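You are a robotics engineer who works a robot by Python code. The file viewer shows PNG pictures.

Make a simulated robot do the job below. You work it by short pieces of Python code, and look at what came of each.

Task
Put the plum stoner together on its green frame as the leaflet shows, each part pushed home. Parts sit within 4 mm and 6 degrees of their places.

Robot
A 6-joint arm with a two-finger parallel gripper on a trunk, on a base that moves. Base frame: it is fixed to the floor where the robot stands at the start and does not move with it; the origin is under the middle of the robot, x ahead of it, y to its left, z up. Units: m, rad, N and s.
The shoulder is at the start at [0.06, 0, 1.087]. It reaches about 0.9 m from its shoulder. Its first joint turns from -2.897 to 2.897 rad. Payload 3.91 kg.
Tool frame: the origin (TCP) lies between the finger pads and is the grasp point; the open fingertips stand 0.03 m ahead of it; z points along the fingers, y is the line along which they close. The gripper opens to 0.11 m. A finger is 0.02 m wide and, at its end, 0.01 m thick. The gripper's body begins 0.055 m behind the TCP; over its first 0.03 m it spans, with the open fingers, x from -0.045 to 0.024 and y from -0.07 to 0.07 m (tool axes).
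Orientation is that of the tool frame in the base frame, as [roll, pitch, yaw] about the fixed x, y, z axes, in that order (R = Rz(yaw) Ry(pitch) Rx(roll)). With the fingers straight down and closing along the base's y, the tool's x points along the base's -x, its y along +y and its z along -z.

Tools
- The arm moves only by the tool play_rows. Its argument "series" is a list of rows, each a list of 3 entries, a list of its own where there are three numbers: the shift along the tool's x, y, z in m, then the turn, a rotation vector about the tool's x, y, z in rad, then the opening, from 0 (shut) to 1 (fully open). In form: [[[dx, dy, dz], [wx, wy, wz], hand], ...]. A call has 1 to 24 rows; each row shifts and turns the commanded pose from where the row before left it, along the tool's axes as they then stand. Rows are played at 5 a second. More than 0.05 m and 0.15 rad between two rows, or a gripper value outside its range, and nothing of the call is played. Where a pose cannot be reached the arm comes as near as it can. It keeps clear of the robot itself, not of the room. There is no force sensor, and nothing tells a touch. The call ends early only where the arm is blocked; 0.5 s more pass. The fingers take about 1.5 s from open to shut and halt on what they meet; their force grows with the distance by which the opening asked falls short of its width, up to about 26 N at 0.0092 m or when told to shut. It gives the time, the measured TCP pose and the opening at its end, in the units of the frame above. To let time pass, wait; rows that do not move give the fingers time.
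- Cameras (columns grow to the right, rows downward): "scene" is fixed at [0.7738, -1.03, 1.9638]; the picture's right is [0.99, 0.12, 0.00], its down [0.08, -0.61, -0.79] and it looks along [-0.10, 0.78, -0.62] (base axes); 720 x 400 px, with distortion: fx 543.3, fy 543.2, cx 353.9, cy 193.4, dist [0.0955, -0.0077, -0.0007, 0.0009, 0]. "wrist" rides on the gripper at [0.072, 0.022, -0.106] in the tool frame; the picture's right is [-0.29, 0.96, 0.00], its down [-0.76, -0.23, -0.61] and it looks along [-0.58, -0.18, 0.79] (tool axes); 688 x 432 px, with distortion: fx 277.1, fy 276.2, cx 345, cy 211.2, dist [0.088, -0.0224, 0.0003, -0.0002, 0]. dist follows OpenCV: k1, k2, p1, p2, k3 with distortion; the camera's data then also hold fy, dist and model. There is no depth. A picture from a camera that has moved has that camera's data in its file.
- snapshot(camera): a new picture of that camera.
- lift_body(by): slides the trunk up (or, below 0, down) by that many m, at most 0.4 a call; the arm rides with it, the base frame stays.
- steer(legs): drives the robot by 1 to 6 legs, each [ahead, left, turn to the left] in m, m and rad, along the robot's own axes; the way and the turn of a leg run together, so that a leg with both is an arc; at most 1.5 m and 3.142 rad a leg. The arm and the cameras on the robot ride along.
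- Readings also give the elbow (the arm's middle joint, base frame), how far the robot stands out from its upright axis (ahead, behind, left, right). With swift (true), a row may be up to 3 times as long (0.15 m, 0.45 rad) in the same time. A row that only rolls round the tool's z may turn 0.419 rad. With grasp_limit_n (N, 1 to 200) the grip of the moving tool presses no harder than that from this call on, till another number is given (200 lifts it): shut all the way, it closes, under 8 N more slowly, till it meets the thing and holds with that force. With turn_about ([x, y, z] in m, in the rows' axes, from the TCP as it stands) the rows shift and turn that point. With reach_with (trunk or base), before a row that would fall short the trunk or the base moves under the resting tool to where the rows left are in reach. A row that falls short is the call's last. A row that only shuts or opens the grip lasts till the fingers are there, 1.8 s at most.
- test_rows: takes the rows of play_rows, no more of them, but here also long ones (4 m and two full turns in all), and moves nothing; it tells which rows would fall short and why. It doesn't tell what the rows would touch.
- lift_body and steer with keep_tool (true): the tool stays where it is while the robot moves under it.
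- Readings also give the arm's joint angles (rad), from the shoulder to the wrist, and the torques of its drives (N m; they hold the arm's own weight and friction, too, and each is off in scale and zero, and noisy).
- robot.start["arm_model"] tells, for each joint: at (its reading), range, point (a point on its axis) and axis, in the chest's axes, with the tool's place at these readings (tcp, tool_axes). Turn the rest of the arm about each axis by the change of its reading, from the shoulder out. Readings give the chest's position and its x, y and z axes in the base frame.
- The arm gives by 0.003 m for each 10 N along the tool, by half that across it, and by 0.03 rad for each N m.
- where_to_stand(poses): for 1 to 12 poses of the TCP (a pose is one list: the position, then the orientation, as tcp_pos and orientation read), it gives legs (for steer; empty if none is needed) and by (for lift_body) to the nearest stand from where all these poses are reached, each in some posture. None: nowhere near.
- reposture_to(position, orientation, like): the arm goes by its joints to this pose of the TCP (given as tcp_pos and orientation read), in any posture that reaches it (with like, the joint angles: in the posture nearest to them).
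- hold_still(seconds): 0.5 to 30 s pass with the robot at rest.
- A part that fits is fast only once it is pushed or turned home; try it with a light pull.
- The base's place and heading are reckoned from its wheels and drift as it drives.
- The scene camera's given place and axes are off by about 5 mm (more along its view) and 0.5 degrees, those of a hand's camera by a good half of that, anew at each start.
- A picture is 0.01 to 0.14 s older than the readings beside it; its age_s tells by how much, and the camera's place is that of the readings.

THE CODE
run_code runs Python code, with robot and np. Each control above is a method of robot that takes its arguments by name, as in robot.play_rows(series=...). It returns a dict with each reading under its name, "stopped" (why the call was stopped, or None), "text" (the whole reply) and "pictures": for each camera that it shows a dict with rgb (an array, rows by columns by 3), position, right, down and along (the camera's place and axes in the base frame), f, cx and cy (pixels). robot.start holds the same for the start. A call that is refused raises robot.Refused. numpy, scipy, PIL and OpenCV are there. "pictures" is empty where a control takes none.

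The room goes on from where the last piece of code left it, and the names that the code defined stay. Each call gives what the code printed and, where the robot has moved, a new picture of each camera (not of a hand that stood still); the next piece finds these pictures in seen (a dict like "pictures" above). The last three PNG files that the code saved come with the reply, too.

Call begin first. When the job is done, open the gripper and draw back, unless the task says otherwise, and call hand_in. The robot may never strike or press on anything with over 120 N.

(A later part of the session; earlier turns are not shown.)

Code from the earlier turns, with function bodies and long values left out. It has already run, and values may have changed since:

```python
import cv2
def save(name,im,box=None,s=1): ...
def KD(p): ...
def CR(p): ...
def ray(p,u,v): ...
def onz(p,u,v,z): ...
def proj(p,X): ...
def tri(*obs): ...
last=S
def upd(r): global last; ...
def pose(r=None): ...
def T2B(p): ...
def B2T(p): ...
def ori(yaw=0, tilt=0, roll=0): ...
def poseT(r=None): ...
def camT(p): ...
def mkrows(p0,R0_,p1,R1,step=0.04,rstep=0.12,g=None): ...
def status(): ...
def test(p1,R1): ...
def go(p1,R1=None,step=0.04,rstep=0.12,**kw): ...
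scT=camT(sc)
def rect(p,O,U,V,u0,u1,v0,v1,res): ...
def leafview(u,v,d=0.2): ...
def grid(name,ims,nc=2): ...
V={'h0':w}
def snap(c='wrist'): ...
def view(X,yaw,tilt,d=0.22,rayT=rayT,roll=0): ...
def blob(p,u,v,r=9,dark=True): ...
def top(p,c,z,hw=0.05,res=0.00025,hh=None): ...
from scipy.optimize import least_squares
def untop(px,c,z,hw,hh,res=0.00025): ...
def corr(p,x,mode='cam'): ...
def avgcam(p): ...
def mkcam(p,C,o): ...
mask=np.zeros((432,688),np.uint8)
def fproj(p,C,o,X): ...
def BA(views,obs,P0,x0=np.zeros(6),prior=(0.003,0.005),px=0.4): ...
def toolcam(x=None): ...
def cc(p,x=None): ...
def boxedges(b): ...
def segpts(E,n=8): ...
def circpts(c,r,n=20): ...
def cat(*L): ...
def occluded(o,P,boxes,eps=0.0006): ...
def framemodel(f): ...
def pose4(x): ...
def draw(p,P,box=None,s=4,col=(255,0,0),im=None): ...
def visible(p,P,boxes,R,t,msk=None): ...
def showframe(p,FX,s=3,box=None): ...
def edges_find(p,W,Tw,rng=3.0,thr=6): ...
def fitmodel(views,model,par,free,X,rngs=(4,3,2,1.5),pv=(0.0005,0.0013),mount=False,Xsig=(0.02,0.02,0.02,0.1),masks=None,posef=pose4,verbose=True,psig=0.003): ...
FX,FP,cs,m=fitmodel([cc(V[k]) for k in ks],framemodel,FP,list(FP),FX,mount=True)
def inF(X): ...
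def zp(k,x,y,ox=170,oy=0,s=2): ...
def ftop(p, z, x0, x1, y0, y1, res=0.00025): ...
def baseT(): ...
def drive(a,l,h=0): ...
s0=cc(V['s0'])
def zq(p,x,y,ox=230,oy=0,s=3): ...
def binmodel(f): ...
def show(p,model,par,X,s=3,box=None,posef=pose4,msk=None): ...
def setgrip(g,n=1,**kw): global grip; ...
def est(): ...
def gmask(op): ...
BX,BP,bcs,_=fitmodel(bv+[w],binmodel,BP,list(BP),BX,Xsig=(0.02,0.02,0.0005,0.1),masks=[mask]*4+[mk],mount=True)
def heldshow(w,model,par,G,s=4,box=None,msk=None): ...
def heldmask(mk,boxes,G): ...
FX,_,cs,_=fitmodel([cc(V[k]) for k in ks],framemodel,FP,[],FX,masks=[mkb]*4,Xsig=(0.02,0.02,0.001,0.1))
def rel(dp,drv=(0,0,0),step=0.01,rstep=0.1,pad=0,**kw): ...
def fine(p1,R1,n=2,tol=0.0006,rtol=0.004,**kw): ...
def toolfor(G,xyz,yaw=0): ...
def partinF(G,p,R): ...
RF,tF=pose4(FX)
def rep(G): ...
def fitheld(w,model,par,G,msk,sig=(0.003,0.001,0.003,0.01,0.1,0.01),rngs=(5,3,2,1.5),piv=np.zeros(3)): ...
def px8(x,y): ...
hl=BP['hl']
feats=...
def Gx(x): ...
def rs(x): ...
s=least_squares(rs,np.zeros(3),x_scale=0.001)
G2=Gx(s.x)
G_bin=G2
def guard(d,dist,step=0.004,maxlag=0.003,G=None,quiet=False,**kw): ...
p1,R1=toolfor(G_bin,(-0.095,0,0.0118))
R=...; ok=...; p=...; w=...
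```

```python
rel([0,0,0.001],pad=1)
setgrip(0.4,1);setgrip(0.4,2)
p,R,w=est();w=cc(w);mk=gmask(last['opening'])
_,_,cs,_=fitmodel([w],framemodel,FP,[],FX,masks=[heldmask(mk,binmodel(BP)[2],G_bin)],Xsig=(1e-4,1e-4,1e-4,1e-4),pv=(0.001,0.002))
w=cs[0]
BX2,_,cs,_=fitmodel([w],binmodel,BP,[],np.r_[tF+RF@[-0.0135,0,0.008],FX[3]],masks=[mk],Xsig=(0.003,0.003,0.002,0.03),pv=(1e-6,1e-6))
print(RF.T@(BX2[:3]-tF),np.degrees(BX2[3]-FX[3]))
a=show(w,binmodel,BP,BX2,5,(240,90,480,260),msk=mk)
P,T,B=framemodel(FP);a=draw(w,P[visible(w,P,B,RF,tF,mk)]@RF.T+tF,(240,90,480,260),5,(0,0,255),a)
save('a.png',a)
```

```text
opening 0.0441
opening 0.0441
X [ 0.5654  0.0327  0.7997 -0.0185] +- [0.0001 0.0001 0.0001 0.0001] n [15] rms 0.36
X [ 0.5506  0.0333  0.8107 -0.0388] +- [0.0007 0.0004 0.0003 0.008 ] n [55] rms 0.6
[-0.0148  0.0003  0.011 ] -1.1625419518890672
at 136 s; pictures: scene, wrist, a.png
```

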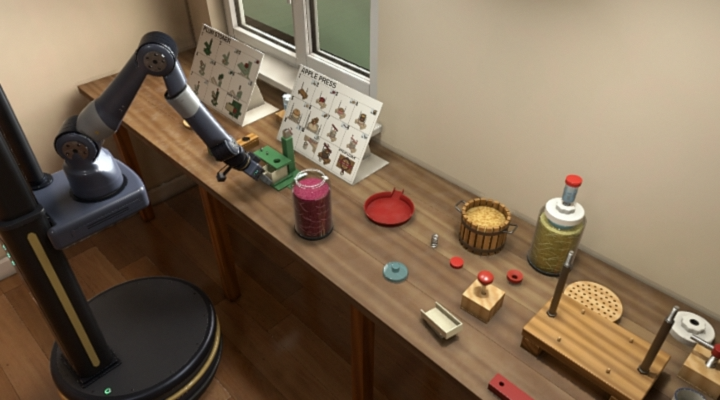

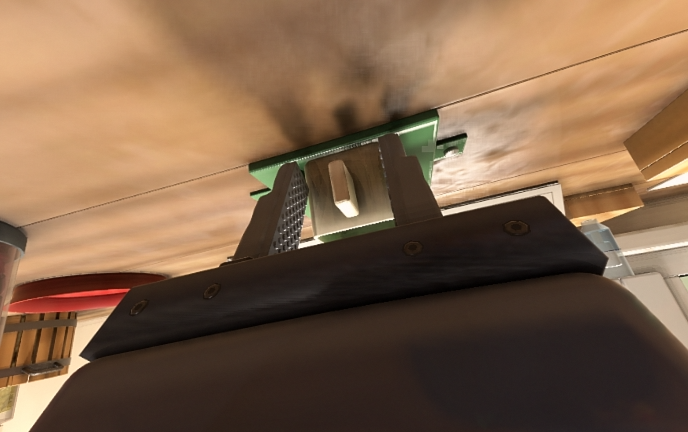

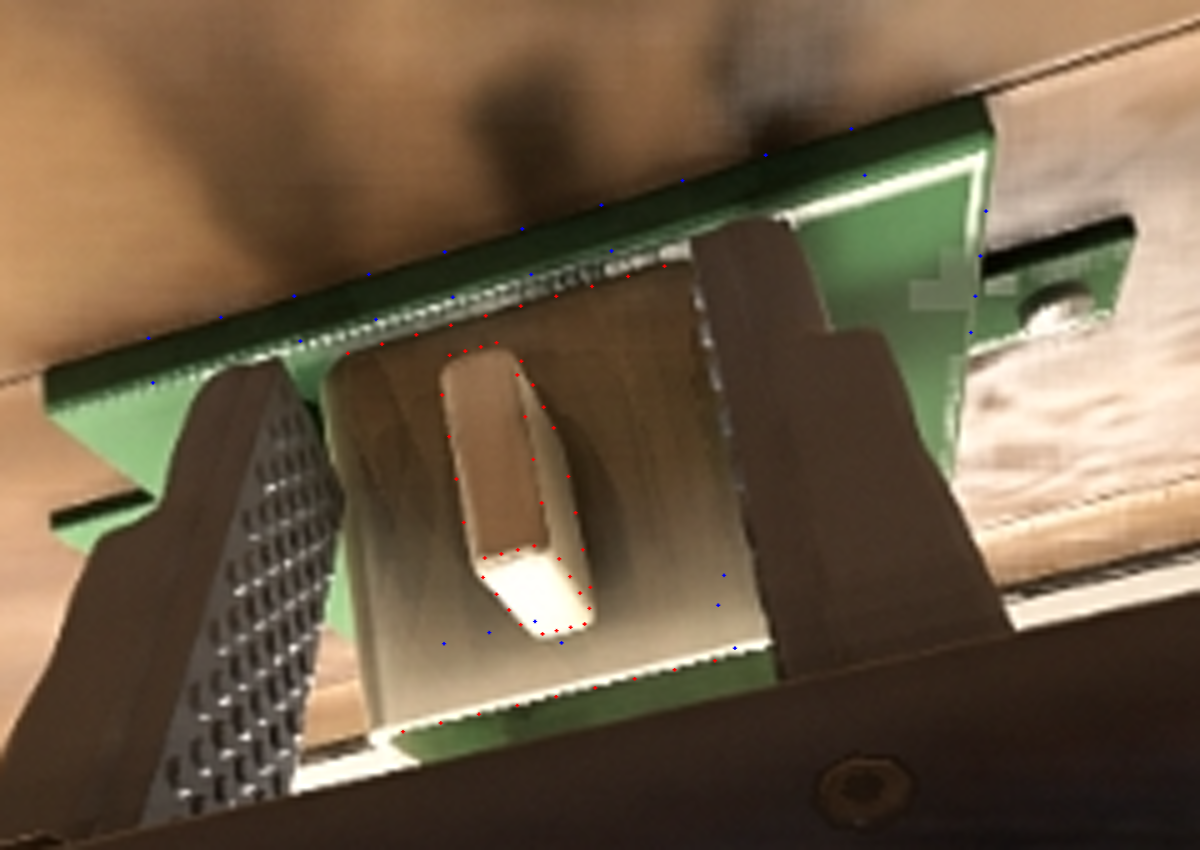

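```python
setgrip(0.0,1);setgrip(0.0,2)
p,R,w=est();RB,tB=pose4(BX2);G_bin=(R.T@RB,R.T@(tB-p))
ok,p,R,w=guard(RF[:,0],0.026,0.002,maxlag=0.0045,G=G_bin)
save('a.png',w['rgb'],(240,70,480,260),5)
```

```text
opening 0.0074
opening 0.0073
cmd 2.0 lag -0.2 side [ 0.   0.7 -0.3]  part [-12.6   0.8  10.7] [-0.   0.  -1.3] tq [0.9, -20.2, -0.0, -2.7, 0.2, 0.4, -0.1] 0.0073
cmd 4.0 lag -0.0 side [0.  1.  0.1]  part [-10.8   1.   11.1] [-0.  -0.  -1.4] tq [-0.8, -21.1, -0.0, -2.6, 0.1, 0.4, -0.0] 0.0073
cmd 6.0 lag 1.2 side [0.  1.2 1.2]  part [-10.    1.4  12.2] [-0.1 -0.  -1.2] tq [0.4, -20.2, 0.1, -2.7, 0.2, 0.4, -0.1] 0.0073
cmd 8.0 lag -0.7 side [ 0.   1.7 -0.2]  part [-6.1  1.8 10.7] [-0.1 -0.  -1.3] tq [-0.1, -20.2, 0.1, -2.6, 0.1, 0.5, -0.1] 0.0073
cmd 10.0 lag 0.3 side [0.  0.4 0.3]  part [-5.1  0.6 11.3] [ 0.  -0.  -1.2] tq [-0.3, -20.4, 0.0, -2.9, 0.1, 0.3, -0.0] 0.0073
cmd 12.0 lag 0.7 side [0.  1.2 0.7]  part [-3.4  1.2 11.8] [-0.1 -0.1 -1.4] tq [-0.9, -21.4, -0.0, -2.7, 0.2, 0.4, -0.0] 0.0073
cmd 14.0 lag 2.3 side [0.  1.2 0.5]  part [-3.1  1.2 11.6] [-0.1 -0.1 -1.4] tq [-0.8, -21.2, 0.0, -3.9, 0.4, 0.6, -0.1] 0.0073
cmd 16.0 lag 4.3 side [0.  1.3 0.5]  part [-3.2  1.4 11.4] [ 0.   0.  -1.3] tq [-2.7, -22.0, 0.0, -5.2, 0.4, 0.9, -0.0] 0.0073
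cmd 18.0 lag 5.9 side [0.  1.  0.2]  part [-2.7  1.2 11.1] [ 0.1  0.  -1.3] tq [-3.4, -22.8, 0.0, -7.3, 0.8, 1.0, -0.0] 0.0073
guard halt
at 143 s; pictures: scene, wrist, a.png
```

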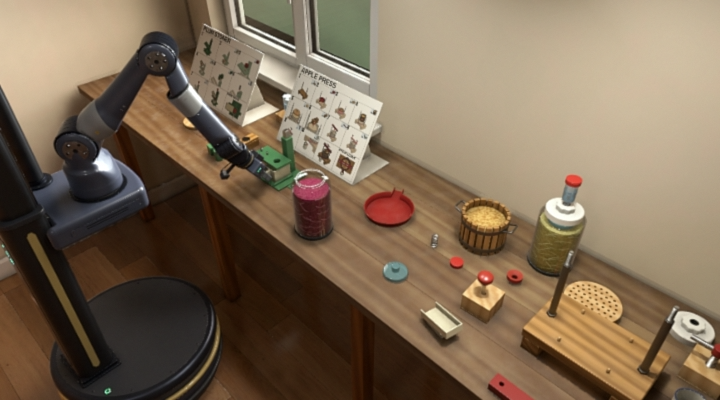

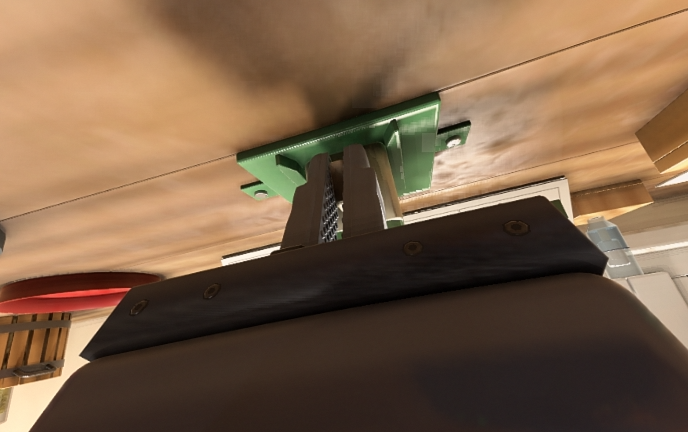

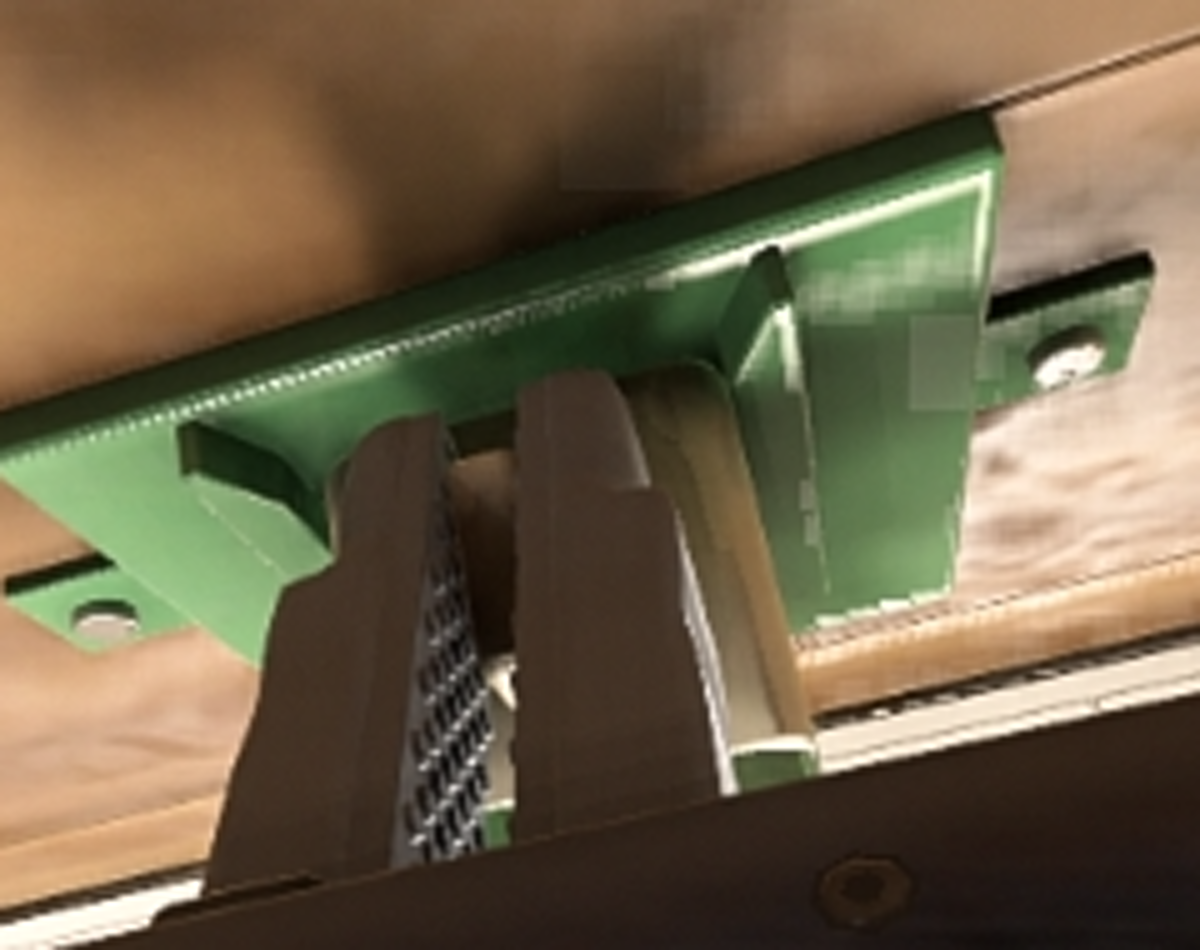

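```python
rel(-RF[:,0]*0.005,step=0.002,pad=1);rep(G_bin)
ok,p,R,w=guard(-RF[:,0],0.005,0.001,maxlag=0.003,G=G_bin)
```

```text
part mm [-2.9  1.2 11.2] deg [ 0.08  0.06 -1.21] tq [-0.58, -21.48, -0.01, -3.48, 0.34, 0.59, -0.11] op 0.0073
cmd 1.0 lag 0.8 side [ 0.   0.3 -0.3]  part [-2.8  1.2 11.2] [-0.  -0.2 -1.4] tq [-0.4, -20.2, 0.1, -2.4, 0.1, 0.3, -0.1] 0.0073
cmd 2.0 lag -0.6 side [0.  0.1 0.3]  part [-5.3  0.9 11.7] [-0.1 -0.1 -1.4] tq [-0.5, -21.1, 0.0, -2.4, 0.0, 0.5, -0.0] 0.0073
cmd 3.0 lag 1.0 side [0.  0.3 0.3]  part [-4.6  1.1 11.8] [-0.1 -0.2 -1.4] tq [-0.1, -19.9, -0.0, -2.3, -0.1, 0.5, -0.1] 0.0073
cmd 4.0 lag -0.5 side [-0.  -0.1 -0.4]  part [-7.3  1.  11. ] [ 0.  -0.1 -1.3] tq [0.1, -21.1, 0.0, -2.4, 0.1, 0.4, 0.0] 0.0073
cmd 5.0 lag 1.1 side [-0.  -0.7 -0.7]  part [-6.7  0.5 10.6] [ 0.  -0.  -1.2] tq [0.6, -21.2, 0.0, -2.5, 0.2, 0.4, -0.0] 0.0073
at 147 s; pictures: scene, wrist
```

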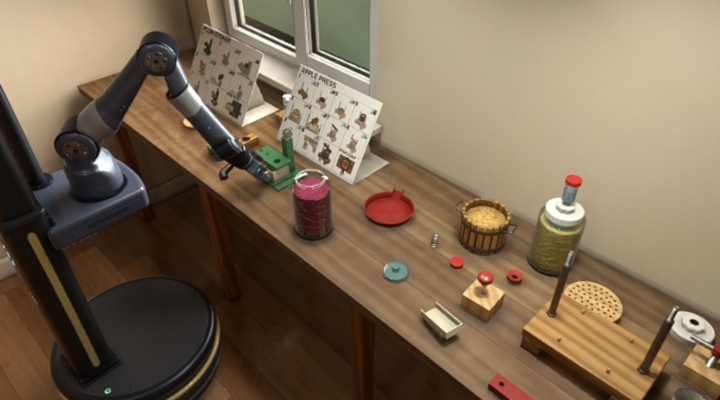

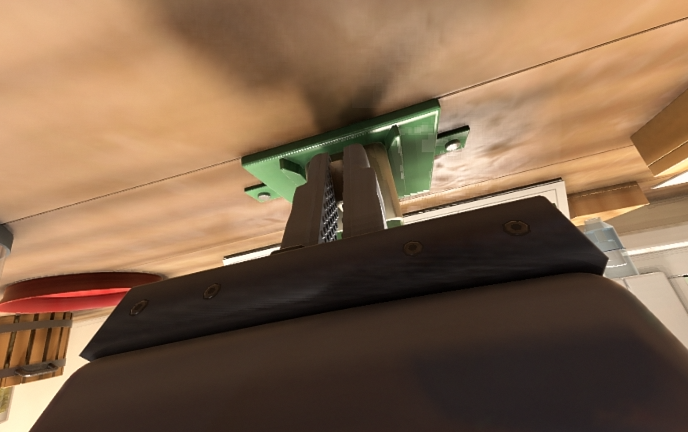

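```python
ok,p,R,w=guard(RF[:,0],0.008,0.002,maxlag=0.0035,G=G_bin)
rel(-RF[:,0]*0.002,pad=1)
setgrip(0.4,1);setgrip(0.4,2)
V['i0']=snap();op0=last['opening']
p,R=poseT()
go(p-0.05*R[:,2],R,step=0.02)
setgrip(1.0,1)
go([0.50,0.04,0.96],ori(0,15));V['i1']=snap()
go([0.54,0.04,1.04],ori(0,-5));V['i2']=snap()
go([0.585,0.0,1.045],ori(70,10));V['i3']=snap()
status()
grid('a.png',[cv2.resize(V[k]['rgb'][:260,170:520],None,fx=2,fy=2,interpolation=cv2.INTER_CUBIC) for k in('i0','i1','i2','i3')],2)
```

```text
cmd 2.0 lag 1.1 side [0.  0.2 0.7]  part [-5.8  0.6 11.4] [-0.  -0.1 -1.3] tq [0.9, -20.4, -0.0, -2.8, 0.2, 0.3, -0.1] 0.0073
cmd 4.0 lag 0.4 side [0.  1.7 1.1]  part [-3.1  1.9 11.7] [-0.1 -0.1 -1.4] tq [-0.9, -21.4, 0.0, -2.6, 0.2, 0.4, -0.1] 0.0073
cmd 6.0 lag 0.9 side [0.  0.7 1.6]  part [-1.6  1.2 12.2] [-0.  -0.1 -1.2] tq [-1.6, -21.5, 0.1, -3.6, 0.2, 0.4, -0.0] 0.0073
cmd 8.0 lag 2.5 side [0.  1.1 1.7]  part [-1.2  1.5 12.2] [ 0.   0.  -1.3] tq [-2.4, -22.9, 0.1, -5.4, 0.6, 0.9, -0.1] 0.0073
opening 0.044
opening 0.044
go err mm [-0.0186  0.5793  0.3549] deg [0. 0. 0.]
opening 0.1099
go err mm [ 0.7144 -0.6719  1.9   ] deg [-0.2541 -0.0122  0.2523]
go err mm [ 1.5049  0.2153 -0.6   ] deg [ 0.1481  0.0417 -0.2655]
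go err mm [-0.1601  0.464  -0.2   ] deg [ 0.1023 -0.1326  0.148 ]
t 158.1 tcpT [0.5848 0.0005 1.0448] z [ 0.0612  0.1651 -0.9844] y [-0.9406  0.3396 -0.0016] open 0.1099 q [0.545, 0.908, 0.0, 0.836, 0.175, 1.435, -1.801]
at 158 s; pictures: scene, wrist, a.png
```

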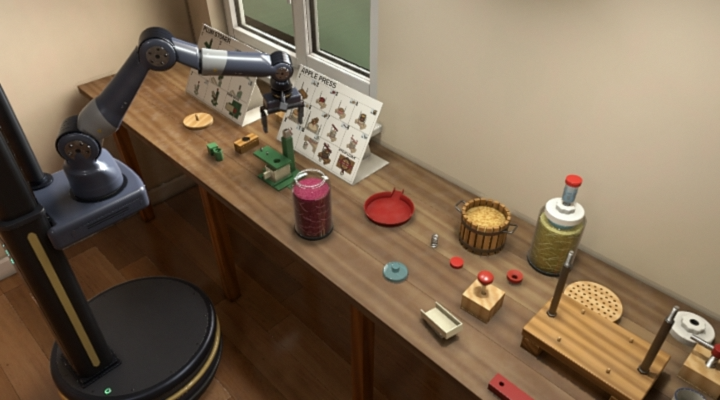

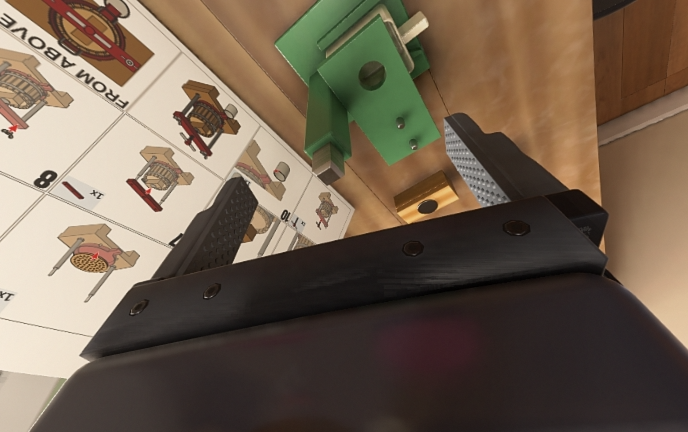

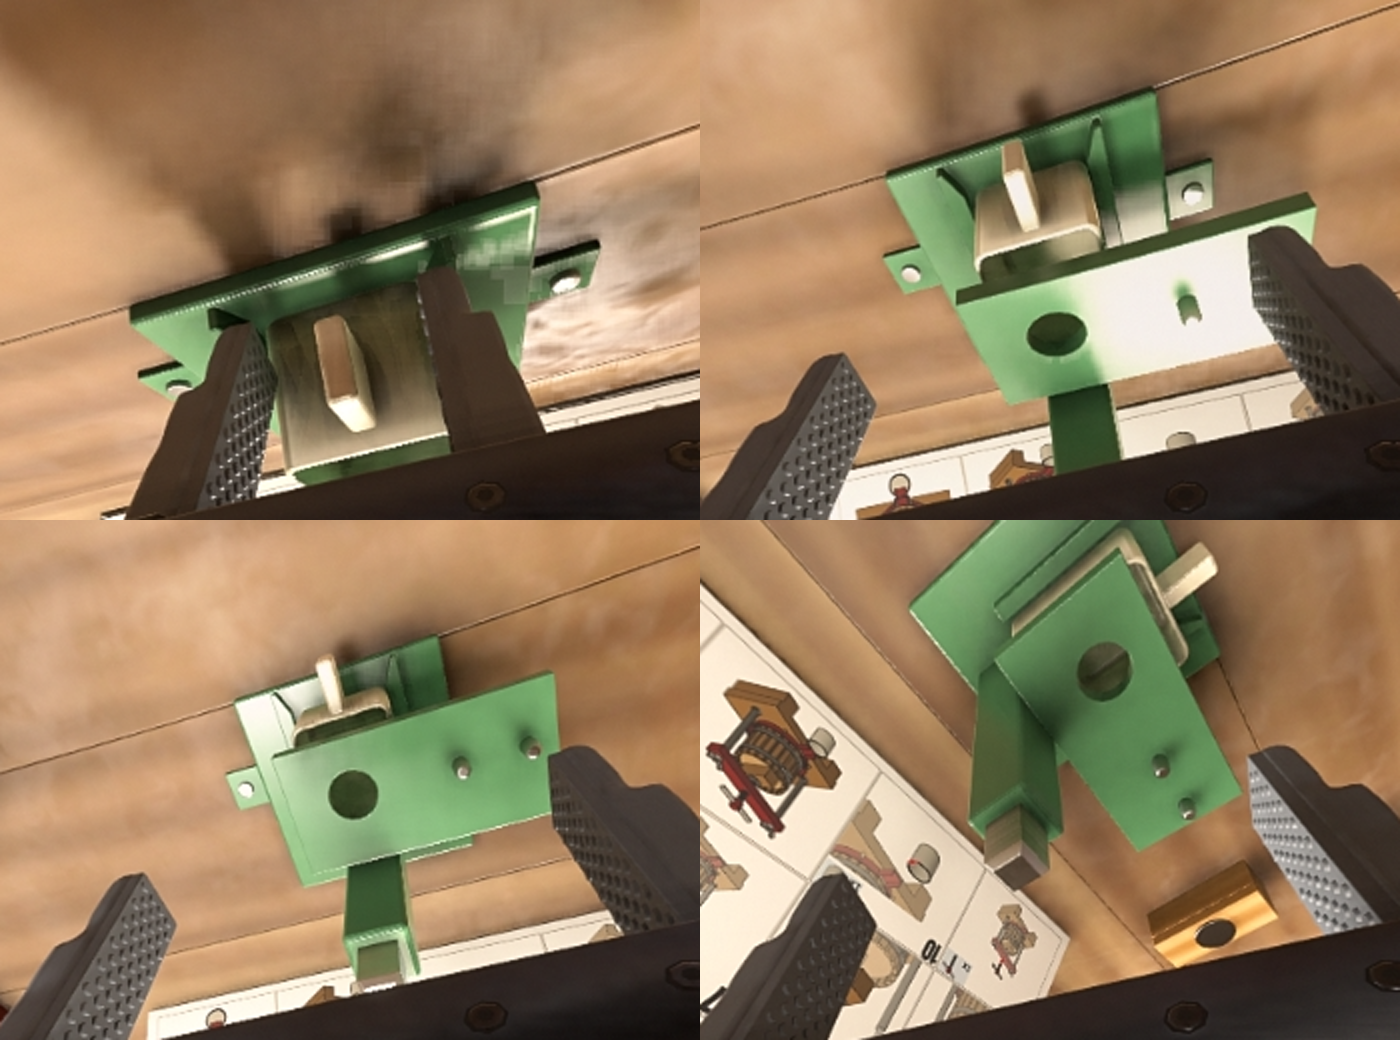

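```python
def framemodel(f):
    plate=(f['px0'],f['px1'],-f['pw'],f['pw'],0,f['pz']);shelf=(f['sx0'],f['sx1'],f['sy0'],f['sy1'],f['sz0'],f['sz1'])
    col=(f['cx']-f['cw'],f['cx']+f['cw'],-f['cw'],f['cw'],f['pz'],f['cz']);peg=(f['cx']-f['gw'],f['cx']+f['gw'],-f['gw'],f['gw'],f['cz'],f['gz'])
    L=[segpts(boxedges(plate)[:8],10),segpts(boxedges(shelf)[:8],10),segpts(boxedges(col)[4:8],4),segpts(boxedges(col)[8:],10),segpts(boxedges(peg)[8:],4)]
    if 'cup' not in EXTRA: L.append(circpts((0,0,f['sz1']),f['hr'],24))
    P,T=cat(*L)
    return P,T,[plate,shelf,col,peg]+list(EXTRA.values())
EXTRA={'bin':(-0.038,0.036,-0.027,0.027,0.01,0.059),'fin':(-0.063,-0.036,-0.005,0.005,0.028,0.052)}
ks=['i0','i1','i2','i3'];mks=[gmask(op0),mask,mask,mask]
FX,_,cs,_=fitmodel([cc(V[k]) for k in ks],framemodel,FP,[],FX,masks=mks,Xsig=(0.002,0.002,0.001,0.01))
RF,tF=pose4(FX)
def binmodel2(f):
    P,T,B=binmodel(f);return P,T,B+[(FP['sx0'],FP['sx1'],FP['sy0'],FP['sy1'],0.056,0.066),(-0.047,0.036,0.027,0.036,0,0.008),(-0.047,0.036,-0.036,-0.027,0,0.008)]
BX2,_,cs,_=fitmodel(cs,binmodel2,BP,[],np.r_[tF+RF@[-0.002,0,0.010],FX[3]],masks=mks,Xsig=(0.003,0.003,0.002,0.03),pv=(1e-6,1e-6))
print(RF.T@(BX2[:3]-tF),np.degrees(BX2[3]-FX[3]))
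grid('a.png',[show(c,binmodel2,BP,BX2,5,msk=k) for c,k in zip(cs,mks)],2)
grid('b.png',[ftop(c,0.058,-0.07,0.05,-0.05,0.05,0.0002) for c in cs[2:]])
```

```text
X [ 0.5647  0.0326  0.8001 -0.0182] +- [0.0003 0.0003 0.0003 0.0015] n [25, 105, 134, 151] rms 0.51
X [ 0.5665  0.0334  0.8098 -0.0201] +- [0.0001 0.0002 0.0001 0.0044] n [51, 61, 55, 56] rms 0.58
[0.0018 0.0008 0.0097] -0.1087010672172213
at 158 s; pictures: a.png, b.png
```

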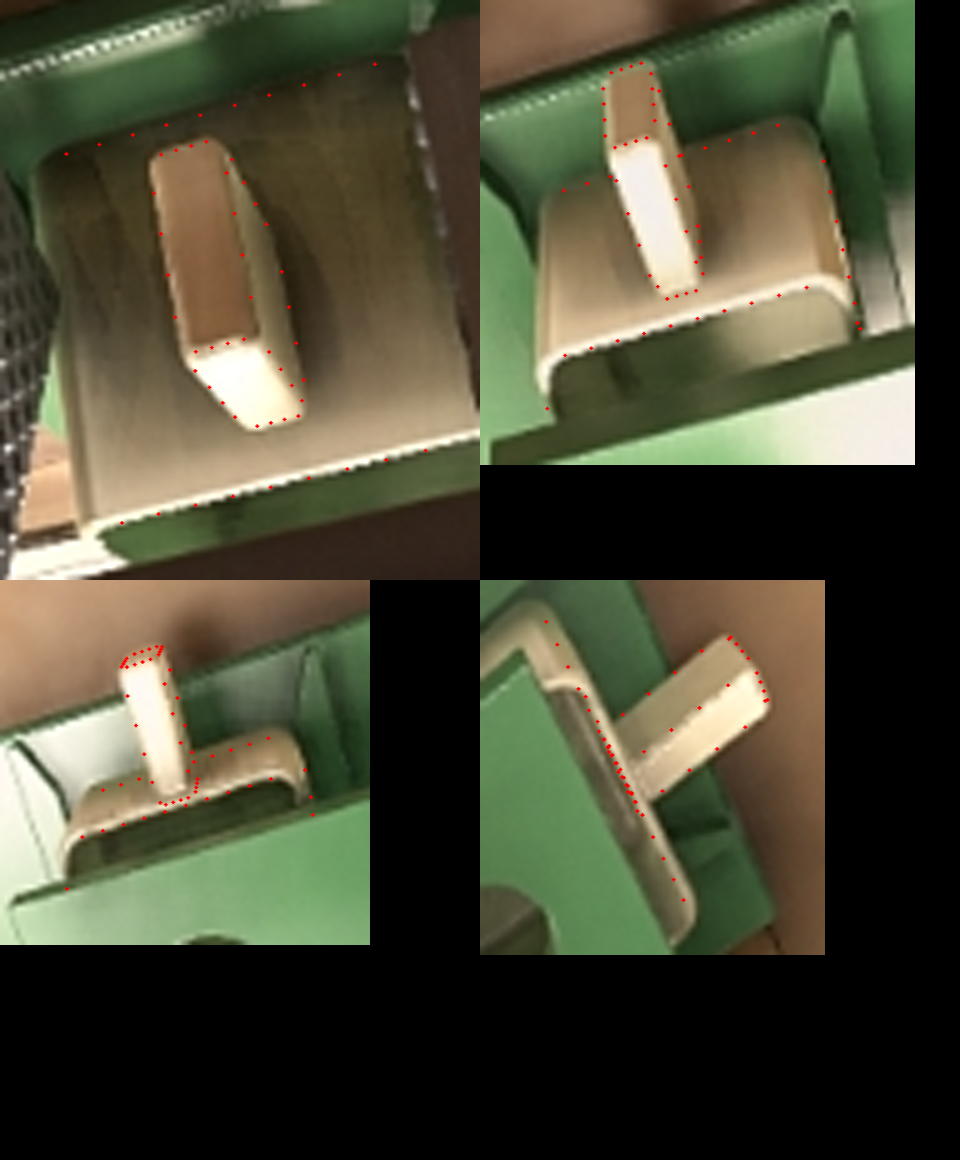

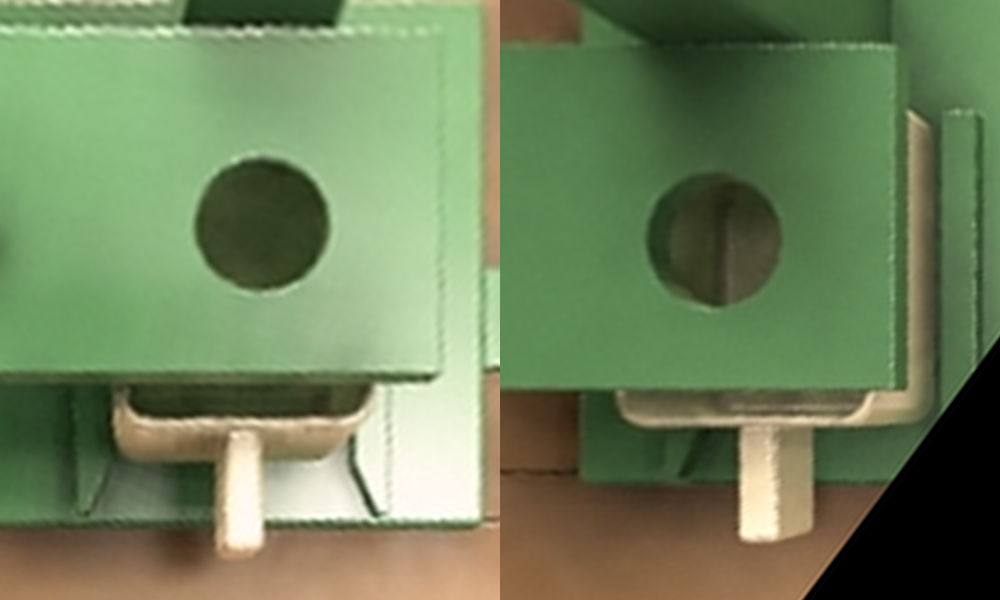

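```python
RB,tB=pose4(BX2)
Rg=ori(np.degrees(BX2[3]),28);pg=tB+RB@np.array([-0.0615,0,0.044])
go([0.52,0.035,1.03],ori(0,0))
grip=0.4
go(pg-0.06*Rg[:,2]+[-0.01,0,0.02],Rg)
go(pg-0.02*Rg[:,2],Rg,step=0.02)
fine(pg,Rg)
setgrip(0.0,1);setgrip(0.0,2)
p,R,w=est();G_bin=(R.T@RB,R.T@(tB-p));rep(G_bin)
ok,p,R,w=guard(RF[:,0],0.012,0.002,maxlag=0.009,G=G_bin)
wa=w
```

```text
go err mm [-0.0985  1.0377 -0.9   ] deg [-0.0339 -0.0573  0.0339]
go err mm [-2.9153 -1.4793 -0.0145] deg [-0.0797  0.0414 -0.2336]
go err mm [ 2.1187 -0.2098  0.5034] deg [ 0.1852  0.1503 -0.0944]
fine err mm [-0.735  -1.1359  0.0232] deg [-0.2449 -0.2249 -0.1193]
opening 0.0073
opening 0.0073
part mm [1.8 0.8 9.7] deg [-0.   -0.   -0.11] tq [0.24, -20.6, 0.08, -2.9, 0.15, 0.0, -0.02] op 0.0073
cmd 2.0 lag 1.8 side [-0.  -0.1  0. ]  part [2.  0.8 9.7] [ 0.   0.  -0.1] tq [-1.4, -21.5, 0.0, -3.9, 0.4, -0.1, -0.1] 0.0073
cmd 4.0 lag 4.0 side [0.  1.6 0.1]  part [1.9 2.5 9.9] [ 0.1 -0.  -0.1] tq [-2.5, -22.5, 0.0, -5.4, 0.5, 0.0, -0.1] 0.0073
cmd 6.0 lag 5.9 side [0.  1.5 0.2]  part [1.9 2.5 9.9] [ 0.1  0.  -0.1] tq [-3.5, -23.2, 0.0, -7.5, 0.9, -0.1, -0.0] 0.0073
cmd 8.0 lag 7.6 side [0.  1.2 0. ]  part [2.  2.1 9.5] [ 0.1  0.2 -0.2] tq [-6.9, -24.9, -0.0, -8.8, 1.1, 0.0, -0.1] 0.0073
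cmd 10.0 lag 9.6 side [0.  1.2 0.1]  part [2.  2.1 9.6] [ 0.1  0.3 -0.2] tq [-8.3, -25.9, 0.0, -11.0, 1.5, -0.0, -0.0] 0.0073
guard halt
at 169 s; pictures: scene, wrist
```

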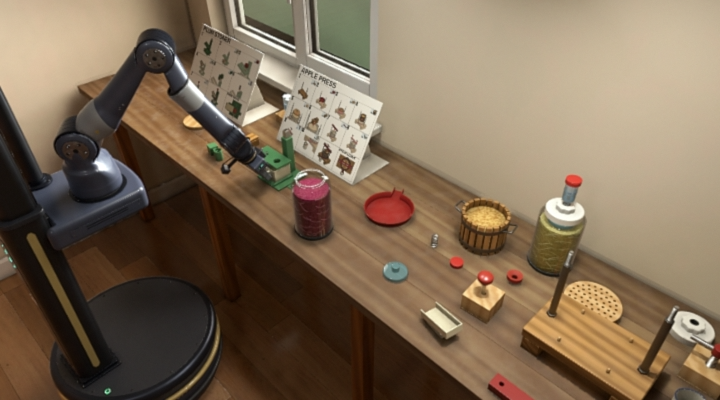

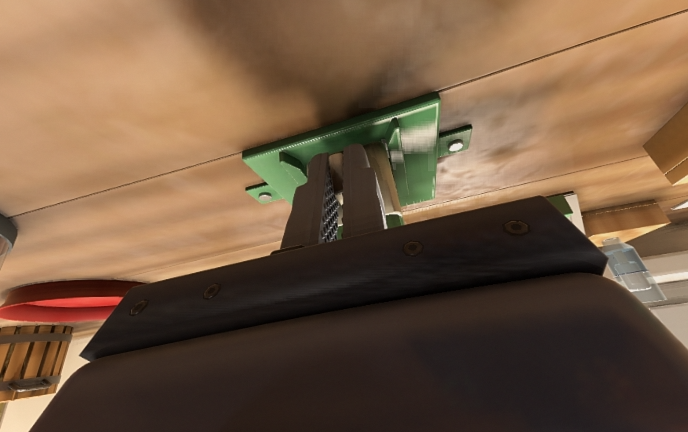

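```python
rel(-RF[:,0]*0.0095,step=0.002,pad=1);p,R,w0=rep(G_bin)
ok,p,R,w=guard(-RF[:,0],0.004,0.001,maxlag=0.003,G=G_bin)
grid('a.png',[cv2.resize(x['rgb'][80:250,230:480],None,fx=3,fy=3,interpolation=cv2.INTER_CUBIC) for x in(w0,w)],2)
```

```text
part mm [2.3 2.5 9.5] deg [ 0.1  -0.01  0.01] tq [-0.36, -20.9, -0.01, -2.97, 0.16, -0.15, -0.02] op 0.0073
cmd 1.0 lag -0.5 side [-0.  -0.9 -0.3]  part [1.  1.4 9.3] [ 0.1 -0.2 -0.2] tq [0.6, -20.1, -0.0, -2.5, 0.1, -0.1, -0.1] 0.0073
cmd 2.0 lag 0.5 side [-0.  -2.2 -0.5]  part [0.9 0.1 9.2] [ 0.  -0.2 -0.1] tq [0.7, -20.1, 0.1, -2.3, -0.0, -0.0, -0.0] 0.0073
cmd 3.0 lag 0.2 side [-0.  -1.8 -0.8]  part [-0.4  0.6  8.8] [ 0.1 -0.1 -0.1] tq [0.5, -19.9, 0.0, -2.4, -0.1, -0.0, -0.0] 0.0073
cmd 4.0 lag -0.1 side [-0.  -1.8 -0.2]  part [-1.6  0.6  9.5] [ 0.  -0.2 -0.1] tq [-0.4, -19.8, 0.0, -2.3, -0.0, -0.0, -0.0] 0.0073
at 173 s; pictures: scene, wrist, a.png
```

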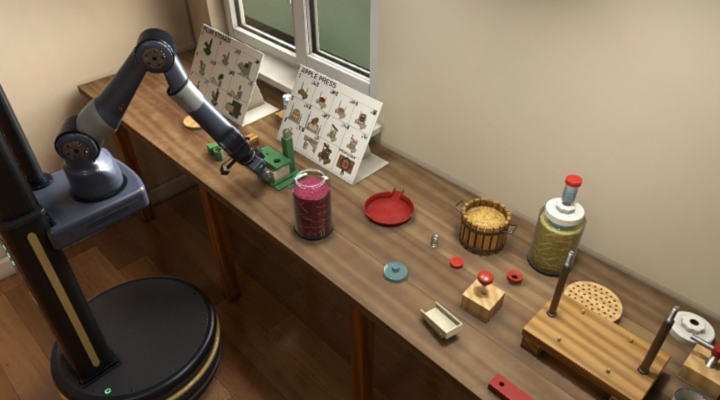

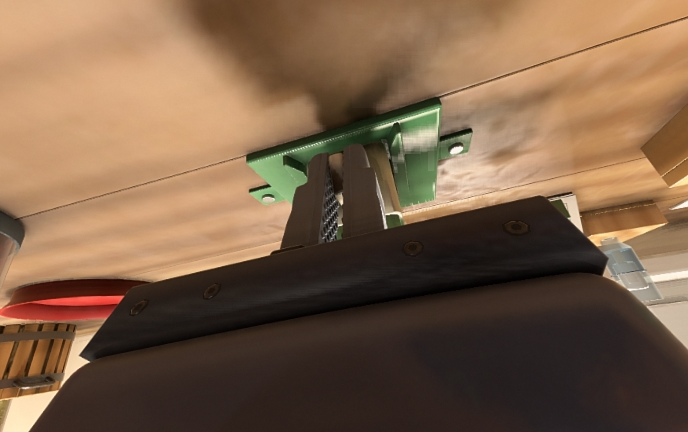

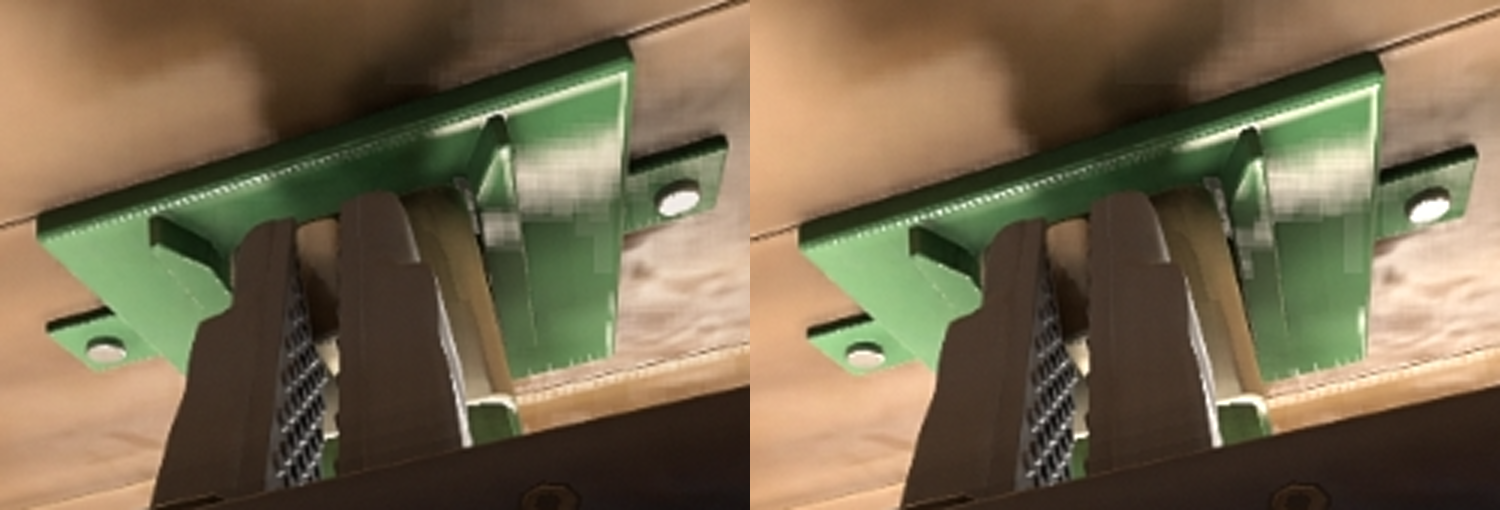

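```python
ok,p,R,w=guard(RF[:,0],0.0065,0.0022,maxlag=0.0035,G=G_bin)
rel(-RF[:,0]*0.0012,pad=1)
setgrip(0.4,1);setgrip(0.4,2)
p,R=poseT()
go(p-0.05*R[:,2],R,step=0.02)
setgrip(1.0,1)
go([0.50,0.04,0.96],ori(0,15));V['i1']=snap()
_,_,cs,_=fitmodel([cc(V['i1'])],framemodel,FP,[],FX,Xsig=(1e-4,1e-4,1e-4,1e-4),pv=(0.001,0.002))
BX2,_,cs,_=fitmodel(cs,binmodel2,BP,[],np.r_[tF+RF@[0.001,0,0.0098],FX[3]],Xsig=(0.003,0.003,0.0002,0.03),pv=(1e-6,1e-6))
print(RF.T@(BX2[:3]-tF),np.degrees(BX2[3]-FX[3]))
save('a.png',show(cs[0],binmodel2,BP,BX2,6))
go([0.46,0.22,1.17],ori(0,0))
drive(0.03,-0.72)
status()
V['s1']=snap()
save('b.png',V['s1']['rgb'],(0,0,688,300),2)
```

```text
cmd 2.2 lag 0.4 side [0.  0.8 0.2]  part [0.1 1.4 9.5] [ 0.  -0.  -0.1] tq [-0.5, -19.8, 0.0, -2.6, 0.2, -0.1, -0.0] 0.0073
cmd 4.4 lag 0.6 side [-0.  -0.2  0.5]  part [2.1 0.4 9.8] [ 0.  -0.1 -0.1] tq [-0.6, -20.5, 0.1, -2.8, 0.3, 0.0, -0.1] 0.0073
cmd 6.5 lag 2.7 side [-0.  -0.3  0.6]  part [2.1 0.4 9.8] [ 0. -0.  0.] tq [-0.9, -20.9, -0.0, -5.3, 0.5, -0.1, 0.0] 0.0073
opening 0.0442
opening 0.0442
go err mm [-0.9095 -1.5713  1.5364] deg [0. 0. 0.]
opening 0.1095
go err mm [-1.2084  0.4912  1.9   ] deg [-0.1987 -0.069   0.0952]
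X [ 0.5647  0.0326  0.8001 -0.0182] +- [0.0001 0.0001 0.0001 0.0001] n [103] rms 0.4
X [ 0.5662  0.0319  0.8099 -0.0317] +- [0.0002 0.0003 0.0002 0.0067] n [62] rms 0.66
[ 0.0015 -0.0007  0.0098] -0.77315914795464
go err mm [ 0.0022 -1.104  -0.5   ] deg [ 0.2626 -0.2298 -0.252 ]
base [ 0.0253 -0.7172 -0.029 ]
t 186.9 tcpT [ 0.4773 -0.7818  1.1688] z [ 0.0041  0.0025 -1.    ] y [0.0264 0.9996 0.0026] open 0.1095 q [0.141, 0.272, 0.0, 1.422, 0.003, 1.445, -0.143]
at 187 s; pictures: scene, wrist, a.png, b.png
```

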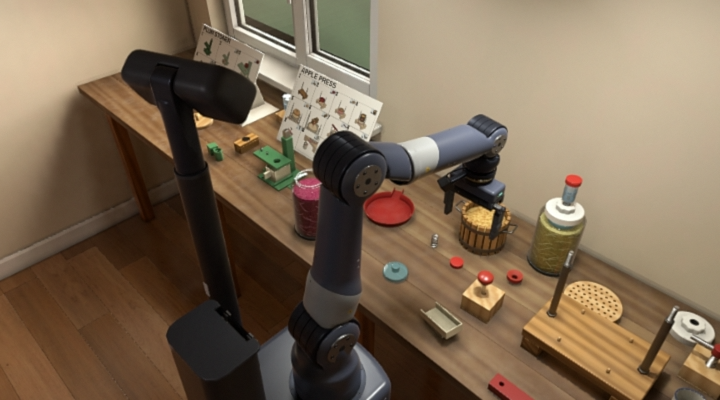

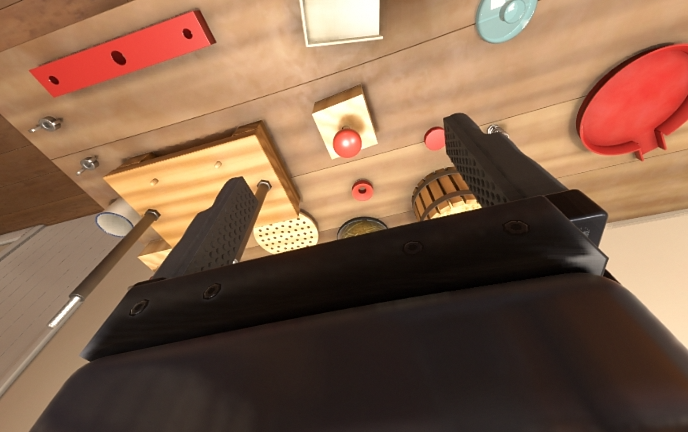

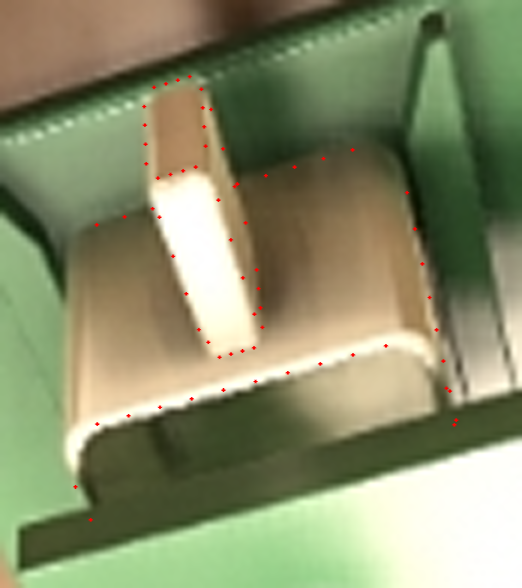

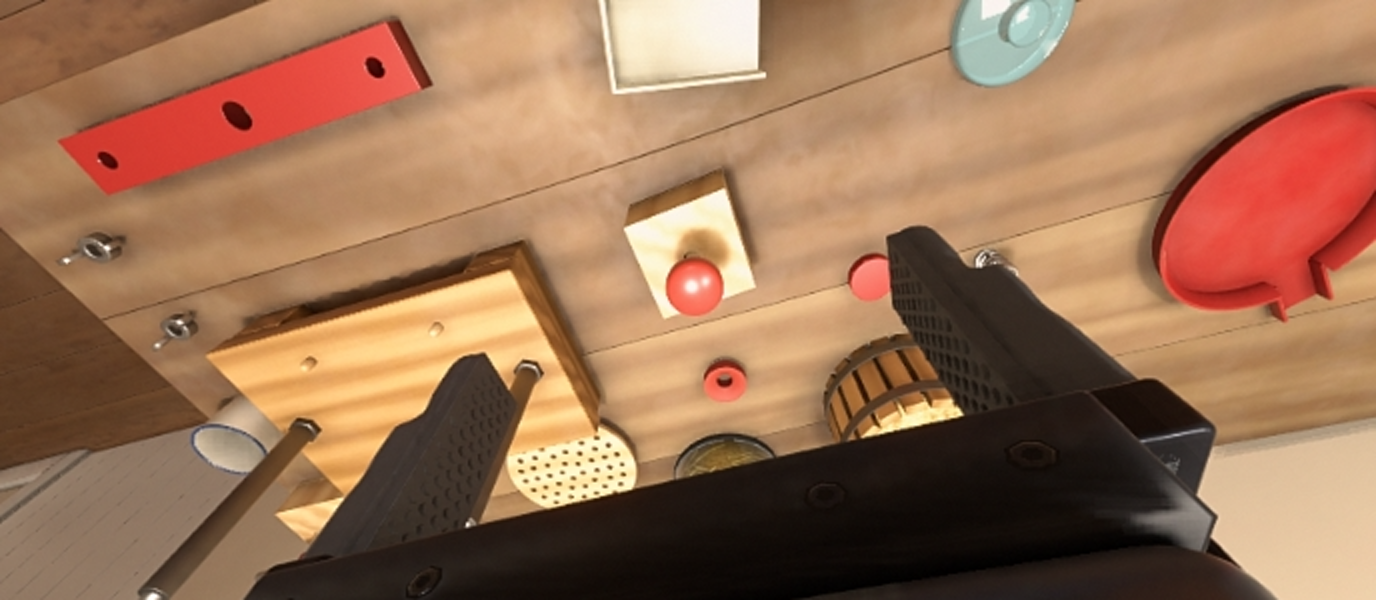

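```python
s1=cc(V['s1'])
def t2(n,a,b,c=None):
    o=[(s1,*a),(s0,*b)]+([(scT,*c)] if c else [])
    X,e=tri(*o);print(n,X,e*1000);return X
CUP=t2('cup',(362.3,190.5),(276.5,223))
print(onz(s1,362.3,190.5,0.82),onz(scT,514.5,276,0.82))
print('knob',tri((s1,347,143),(scT,485.5,277.5)))
print('postbase',tri((s1,263,186),(scT,552,314)),'posttop',tri((s1,235,262),(scT,571,253)))
print('jar2 front',onz(s1,362,218,0.8),'lid',tri((scT,573.5,181),(mkcam(scT,CR(scT),scT['position']),573.5,181.01))[0]*0)
print('jar2',onz(scT,548,262,0.8),'basket',onz(scT,483,240,0.8))
print('table edge',onz(s1,60,25,0.8),onz(s1,120,4,0.8))
for tilt in(0,10):
    print(test([0.752,-0.80,0.835],ori(0,tilt)))
```

```text
cup [ 0.7284 -0.8222  0.7922] [4.2563 4.2563]
[ 0.7053 -0.8186  0.82  ] [ 0.7451 -0.8057  0.82  ]
knob (array([ 0.5539, -0.8049,  0.9527]), array([0.0099, 0.0099]))
postbase (array([ 0.6073, -0.9638,  0.9009]), array([0.0131, 0.0131])) posttop (array([ 0.6171, -0.9565,  1.0758]), array([0.0264, 0.0264]))
jar2 front [ 0.7883 -0.8426  0.8   ] lid [-0. -0.  0.]
jar2 [ 0.8824 -0.8358  0.8   ] basket [ 0.8272 -0.6486  0.8   ]
table edge [ 0.3296 -1.1366  0.8   ] [ 0.3346 -1.0426  0.8   ]
every row is in reach
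every row is in reach
at 187 s; pictures: scene, wrist
```

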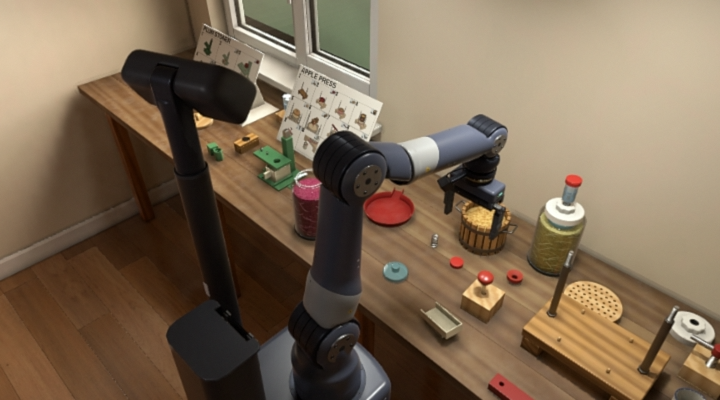

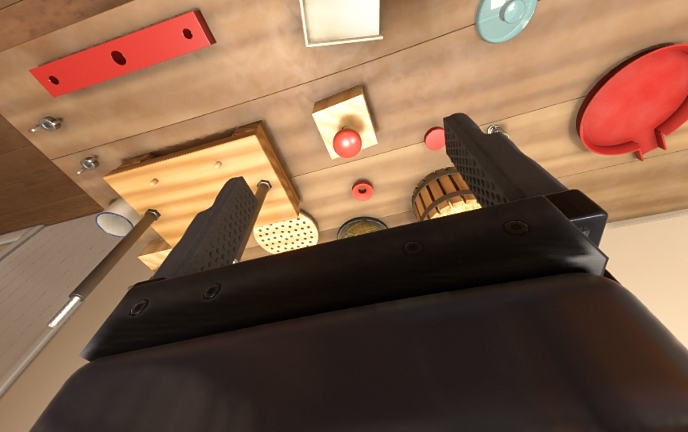

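```python
CUP=np.array([0.706,-0.819,0.815])
go([0.60,-0.76,1.10],ori(-20,5))
V['c0']=view(CUP,-35,5,0.30);status()
save('a.png',V['c0']['rgb'],(0,0,688,300),2)
```

```text
go err mm [1.4318 1.2228 1.3   ] deg [-0.1875  0.0843  0.0771]
go err mm [-0.7477 -0.6878 -1.7673] deg [ 0.168   0.1808 -0.0282]
t 190.4 tcpT [ 0.6846 -0.8009  0.992 ] z [ 0.0682 -0.0471 -0.9966] y [0.574  0.8189 0.0006] open 0.1095 q [0.101, 0.948, 0.0, 0.915, -0.038, 1.204, 0.494]
at 190 s; pictures: scene, wrist, a.png
```

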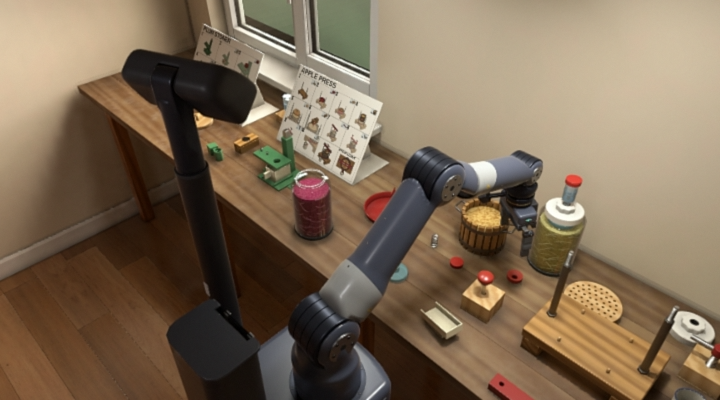

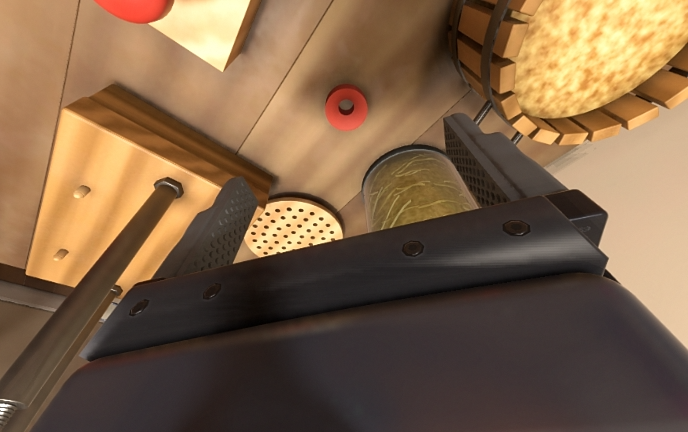

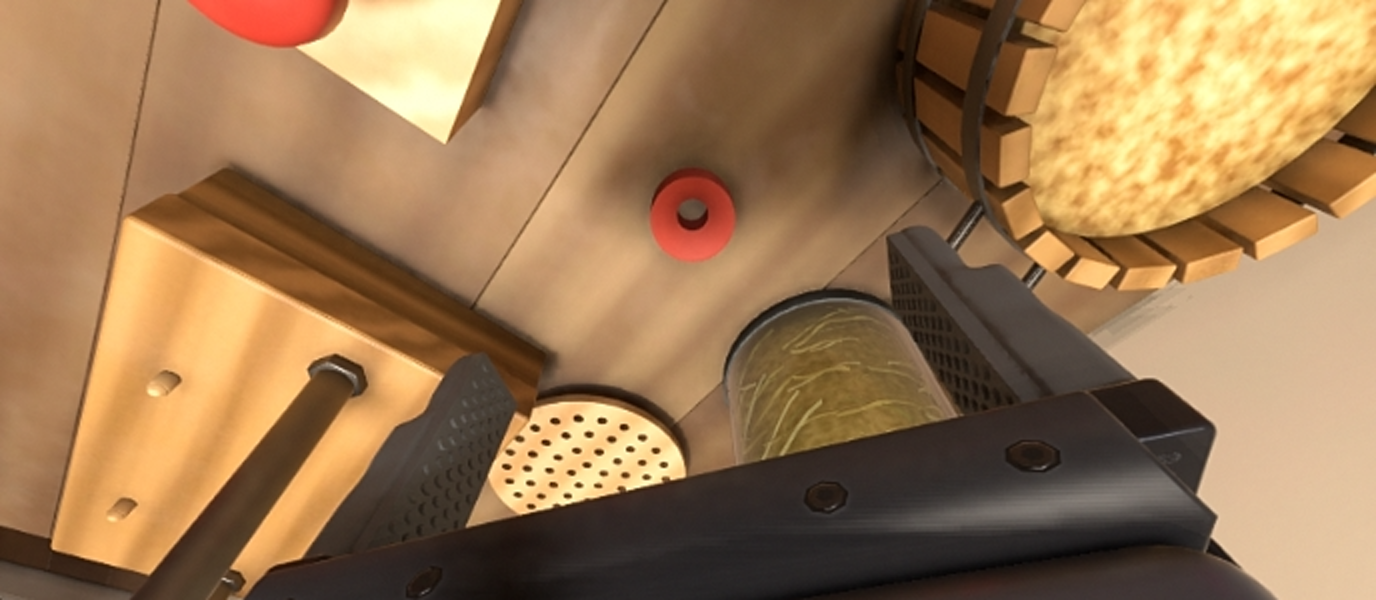

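```python
c0=cc(V['c0'])
J=np.array([onz(c0,u,v,0.8) for u,v in[(362,187),(368,166),(385,153),(415,145),(444,151)]])
def circfit(J):
    A=np.c_[2*J[:,:2],np.ones(len(J))];s=np.linalg.lstsq(A,(J[:,:2]**2).sum(1),rcond=None)[0];return s[:2],np.sqrt(s[2]+s[0]**2+s[1]**2)
print('jar',circfit(J));print('knob',tri((s1,347,143),(c0,130,-8)));print('cup',tri((s1,362.3,191),(c0,346.5,108.5)))
print('block corner',tri((s1,377,143),(c0,223,71)))
grip=0.6
V['c1']=view(CUP,-30,18,0.21);status()
V['c2']=view(CUP,-30,35,0.25);status()
grid('a.png',[cv2.resize(V[k]['rgb'][60:160,295:395],None,fx=6,fy=6,interpolation=cv2.INTER_CUBIC) for k in('c0','c1','c2')],3)
```

```text
jar (array([ 0.8423, -0.8563]), np.float64(0.06126348451720792))
knob (array([ 0.5644, -0.8078,  0.9119]), array([0.0041, 0.0041]))
cup (array([ 0.7102, -0.8198,  0.8144]), array([0.0001, 0.0001]))
block corner (array([ 0.5964, -0.7887,  0.9154]), array([0.0314, 0.0314]))
go err mm [-0.6996  1.2605  0.7986] deg [-0.185  -0.1474  0.0972]
t 191.5 tcpT [ 0.6888 -0.813   0.9098] z [ 0.2703 -0.1571 -0.9499] y [ 0.4985  0.8669 -0.0015] open 0.0658 q [0.091, 0.988, 0.0, 1.155, -0.19, 0.714, 0.527]
go err mm [ 0.1292 -0.8763 -0.6896] deg [ 0.2166  0.1303 -0.1905]
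t 192.6 tcpT [ 0.6412 -0.7833  0.9242] z [ 0.4939 -0.2853 -0.8214] y [0.5029 0.8644 0.0021] open 0.0658 q [-0.007, 0.819, 0.0, 1.559, -0.923, 0.351, 1.321]
at 193 s; pictures: scene, wrist, a.png
```

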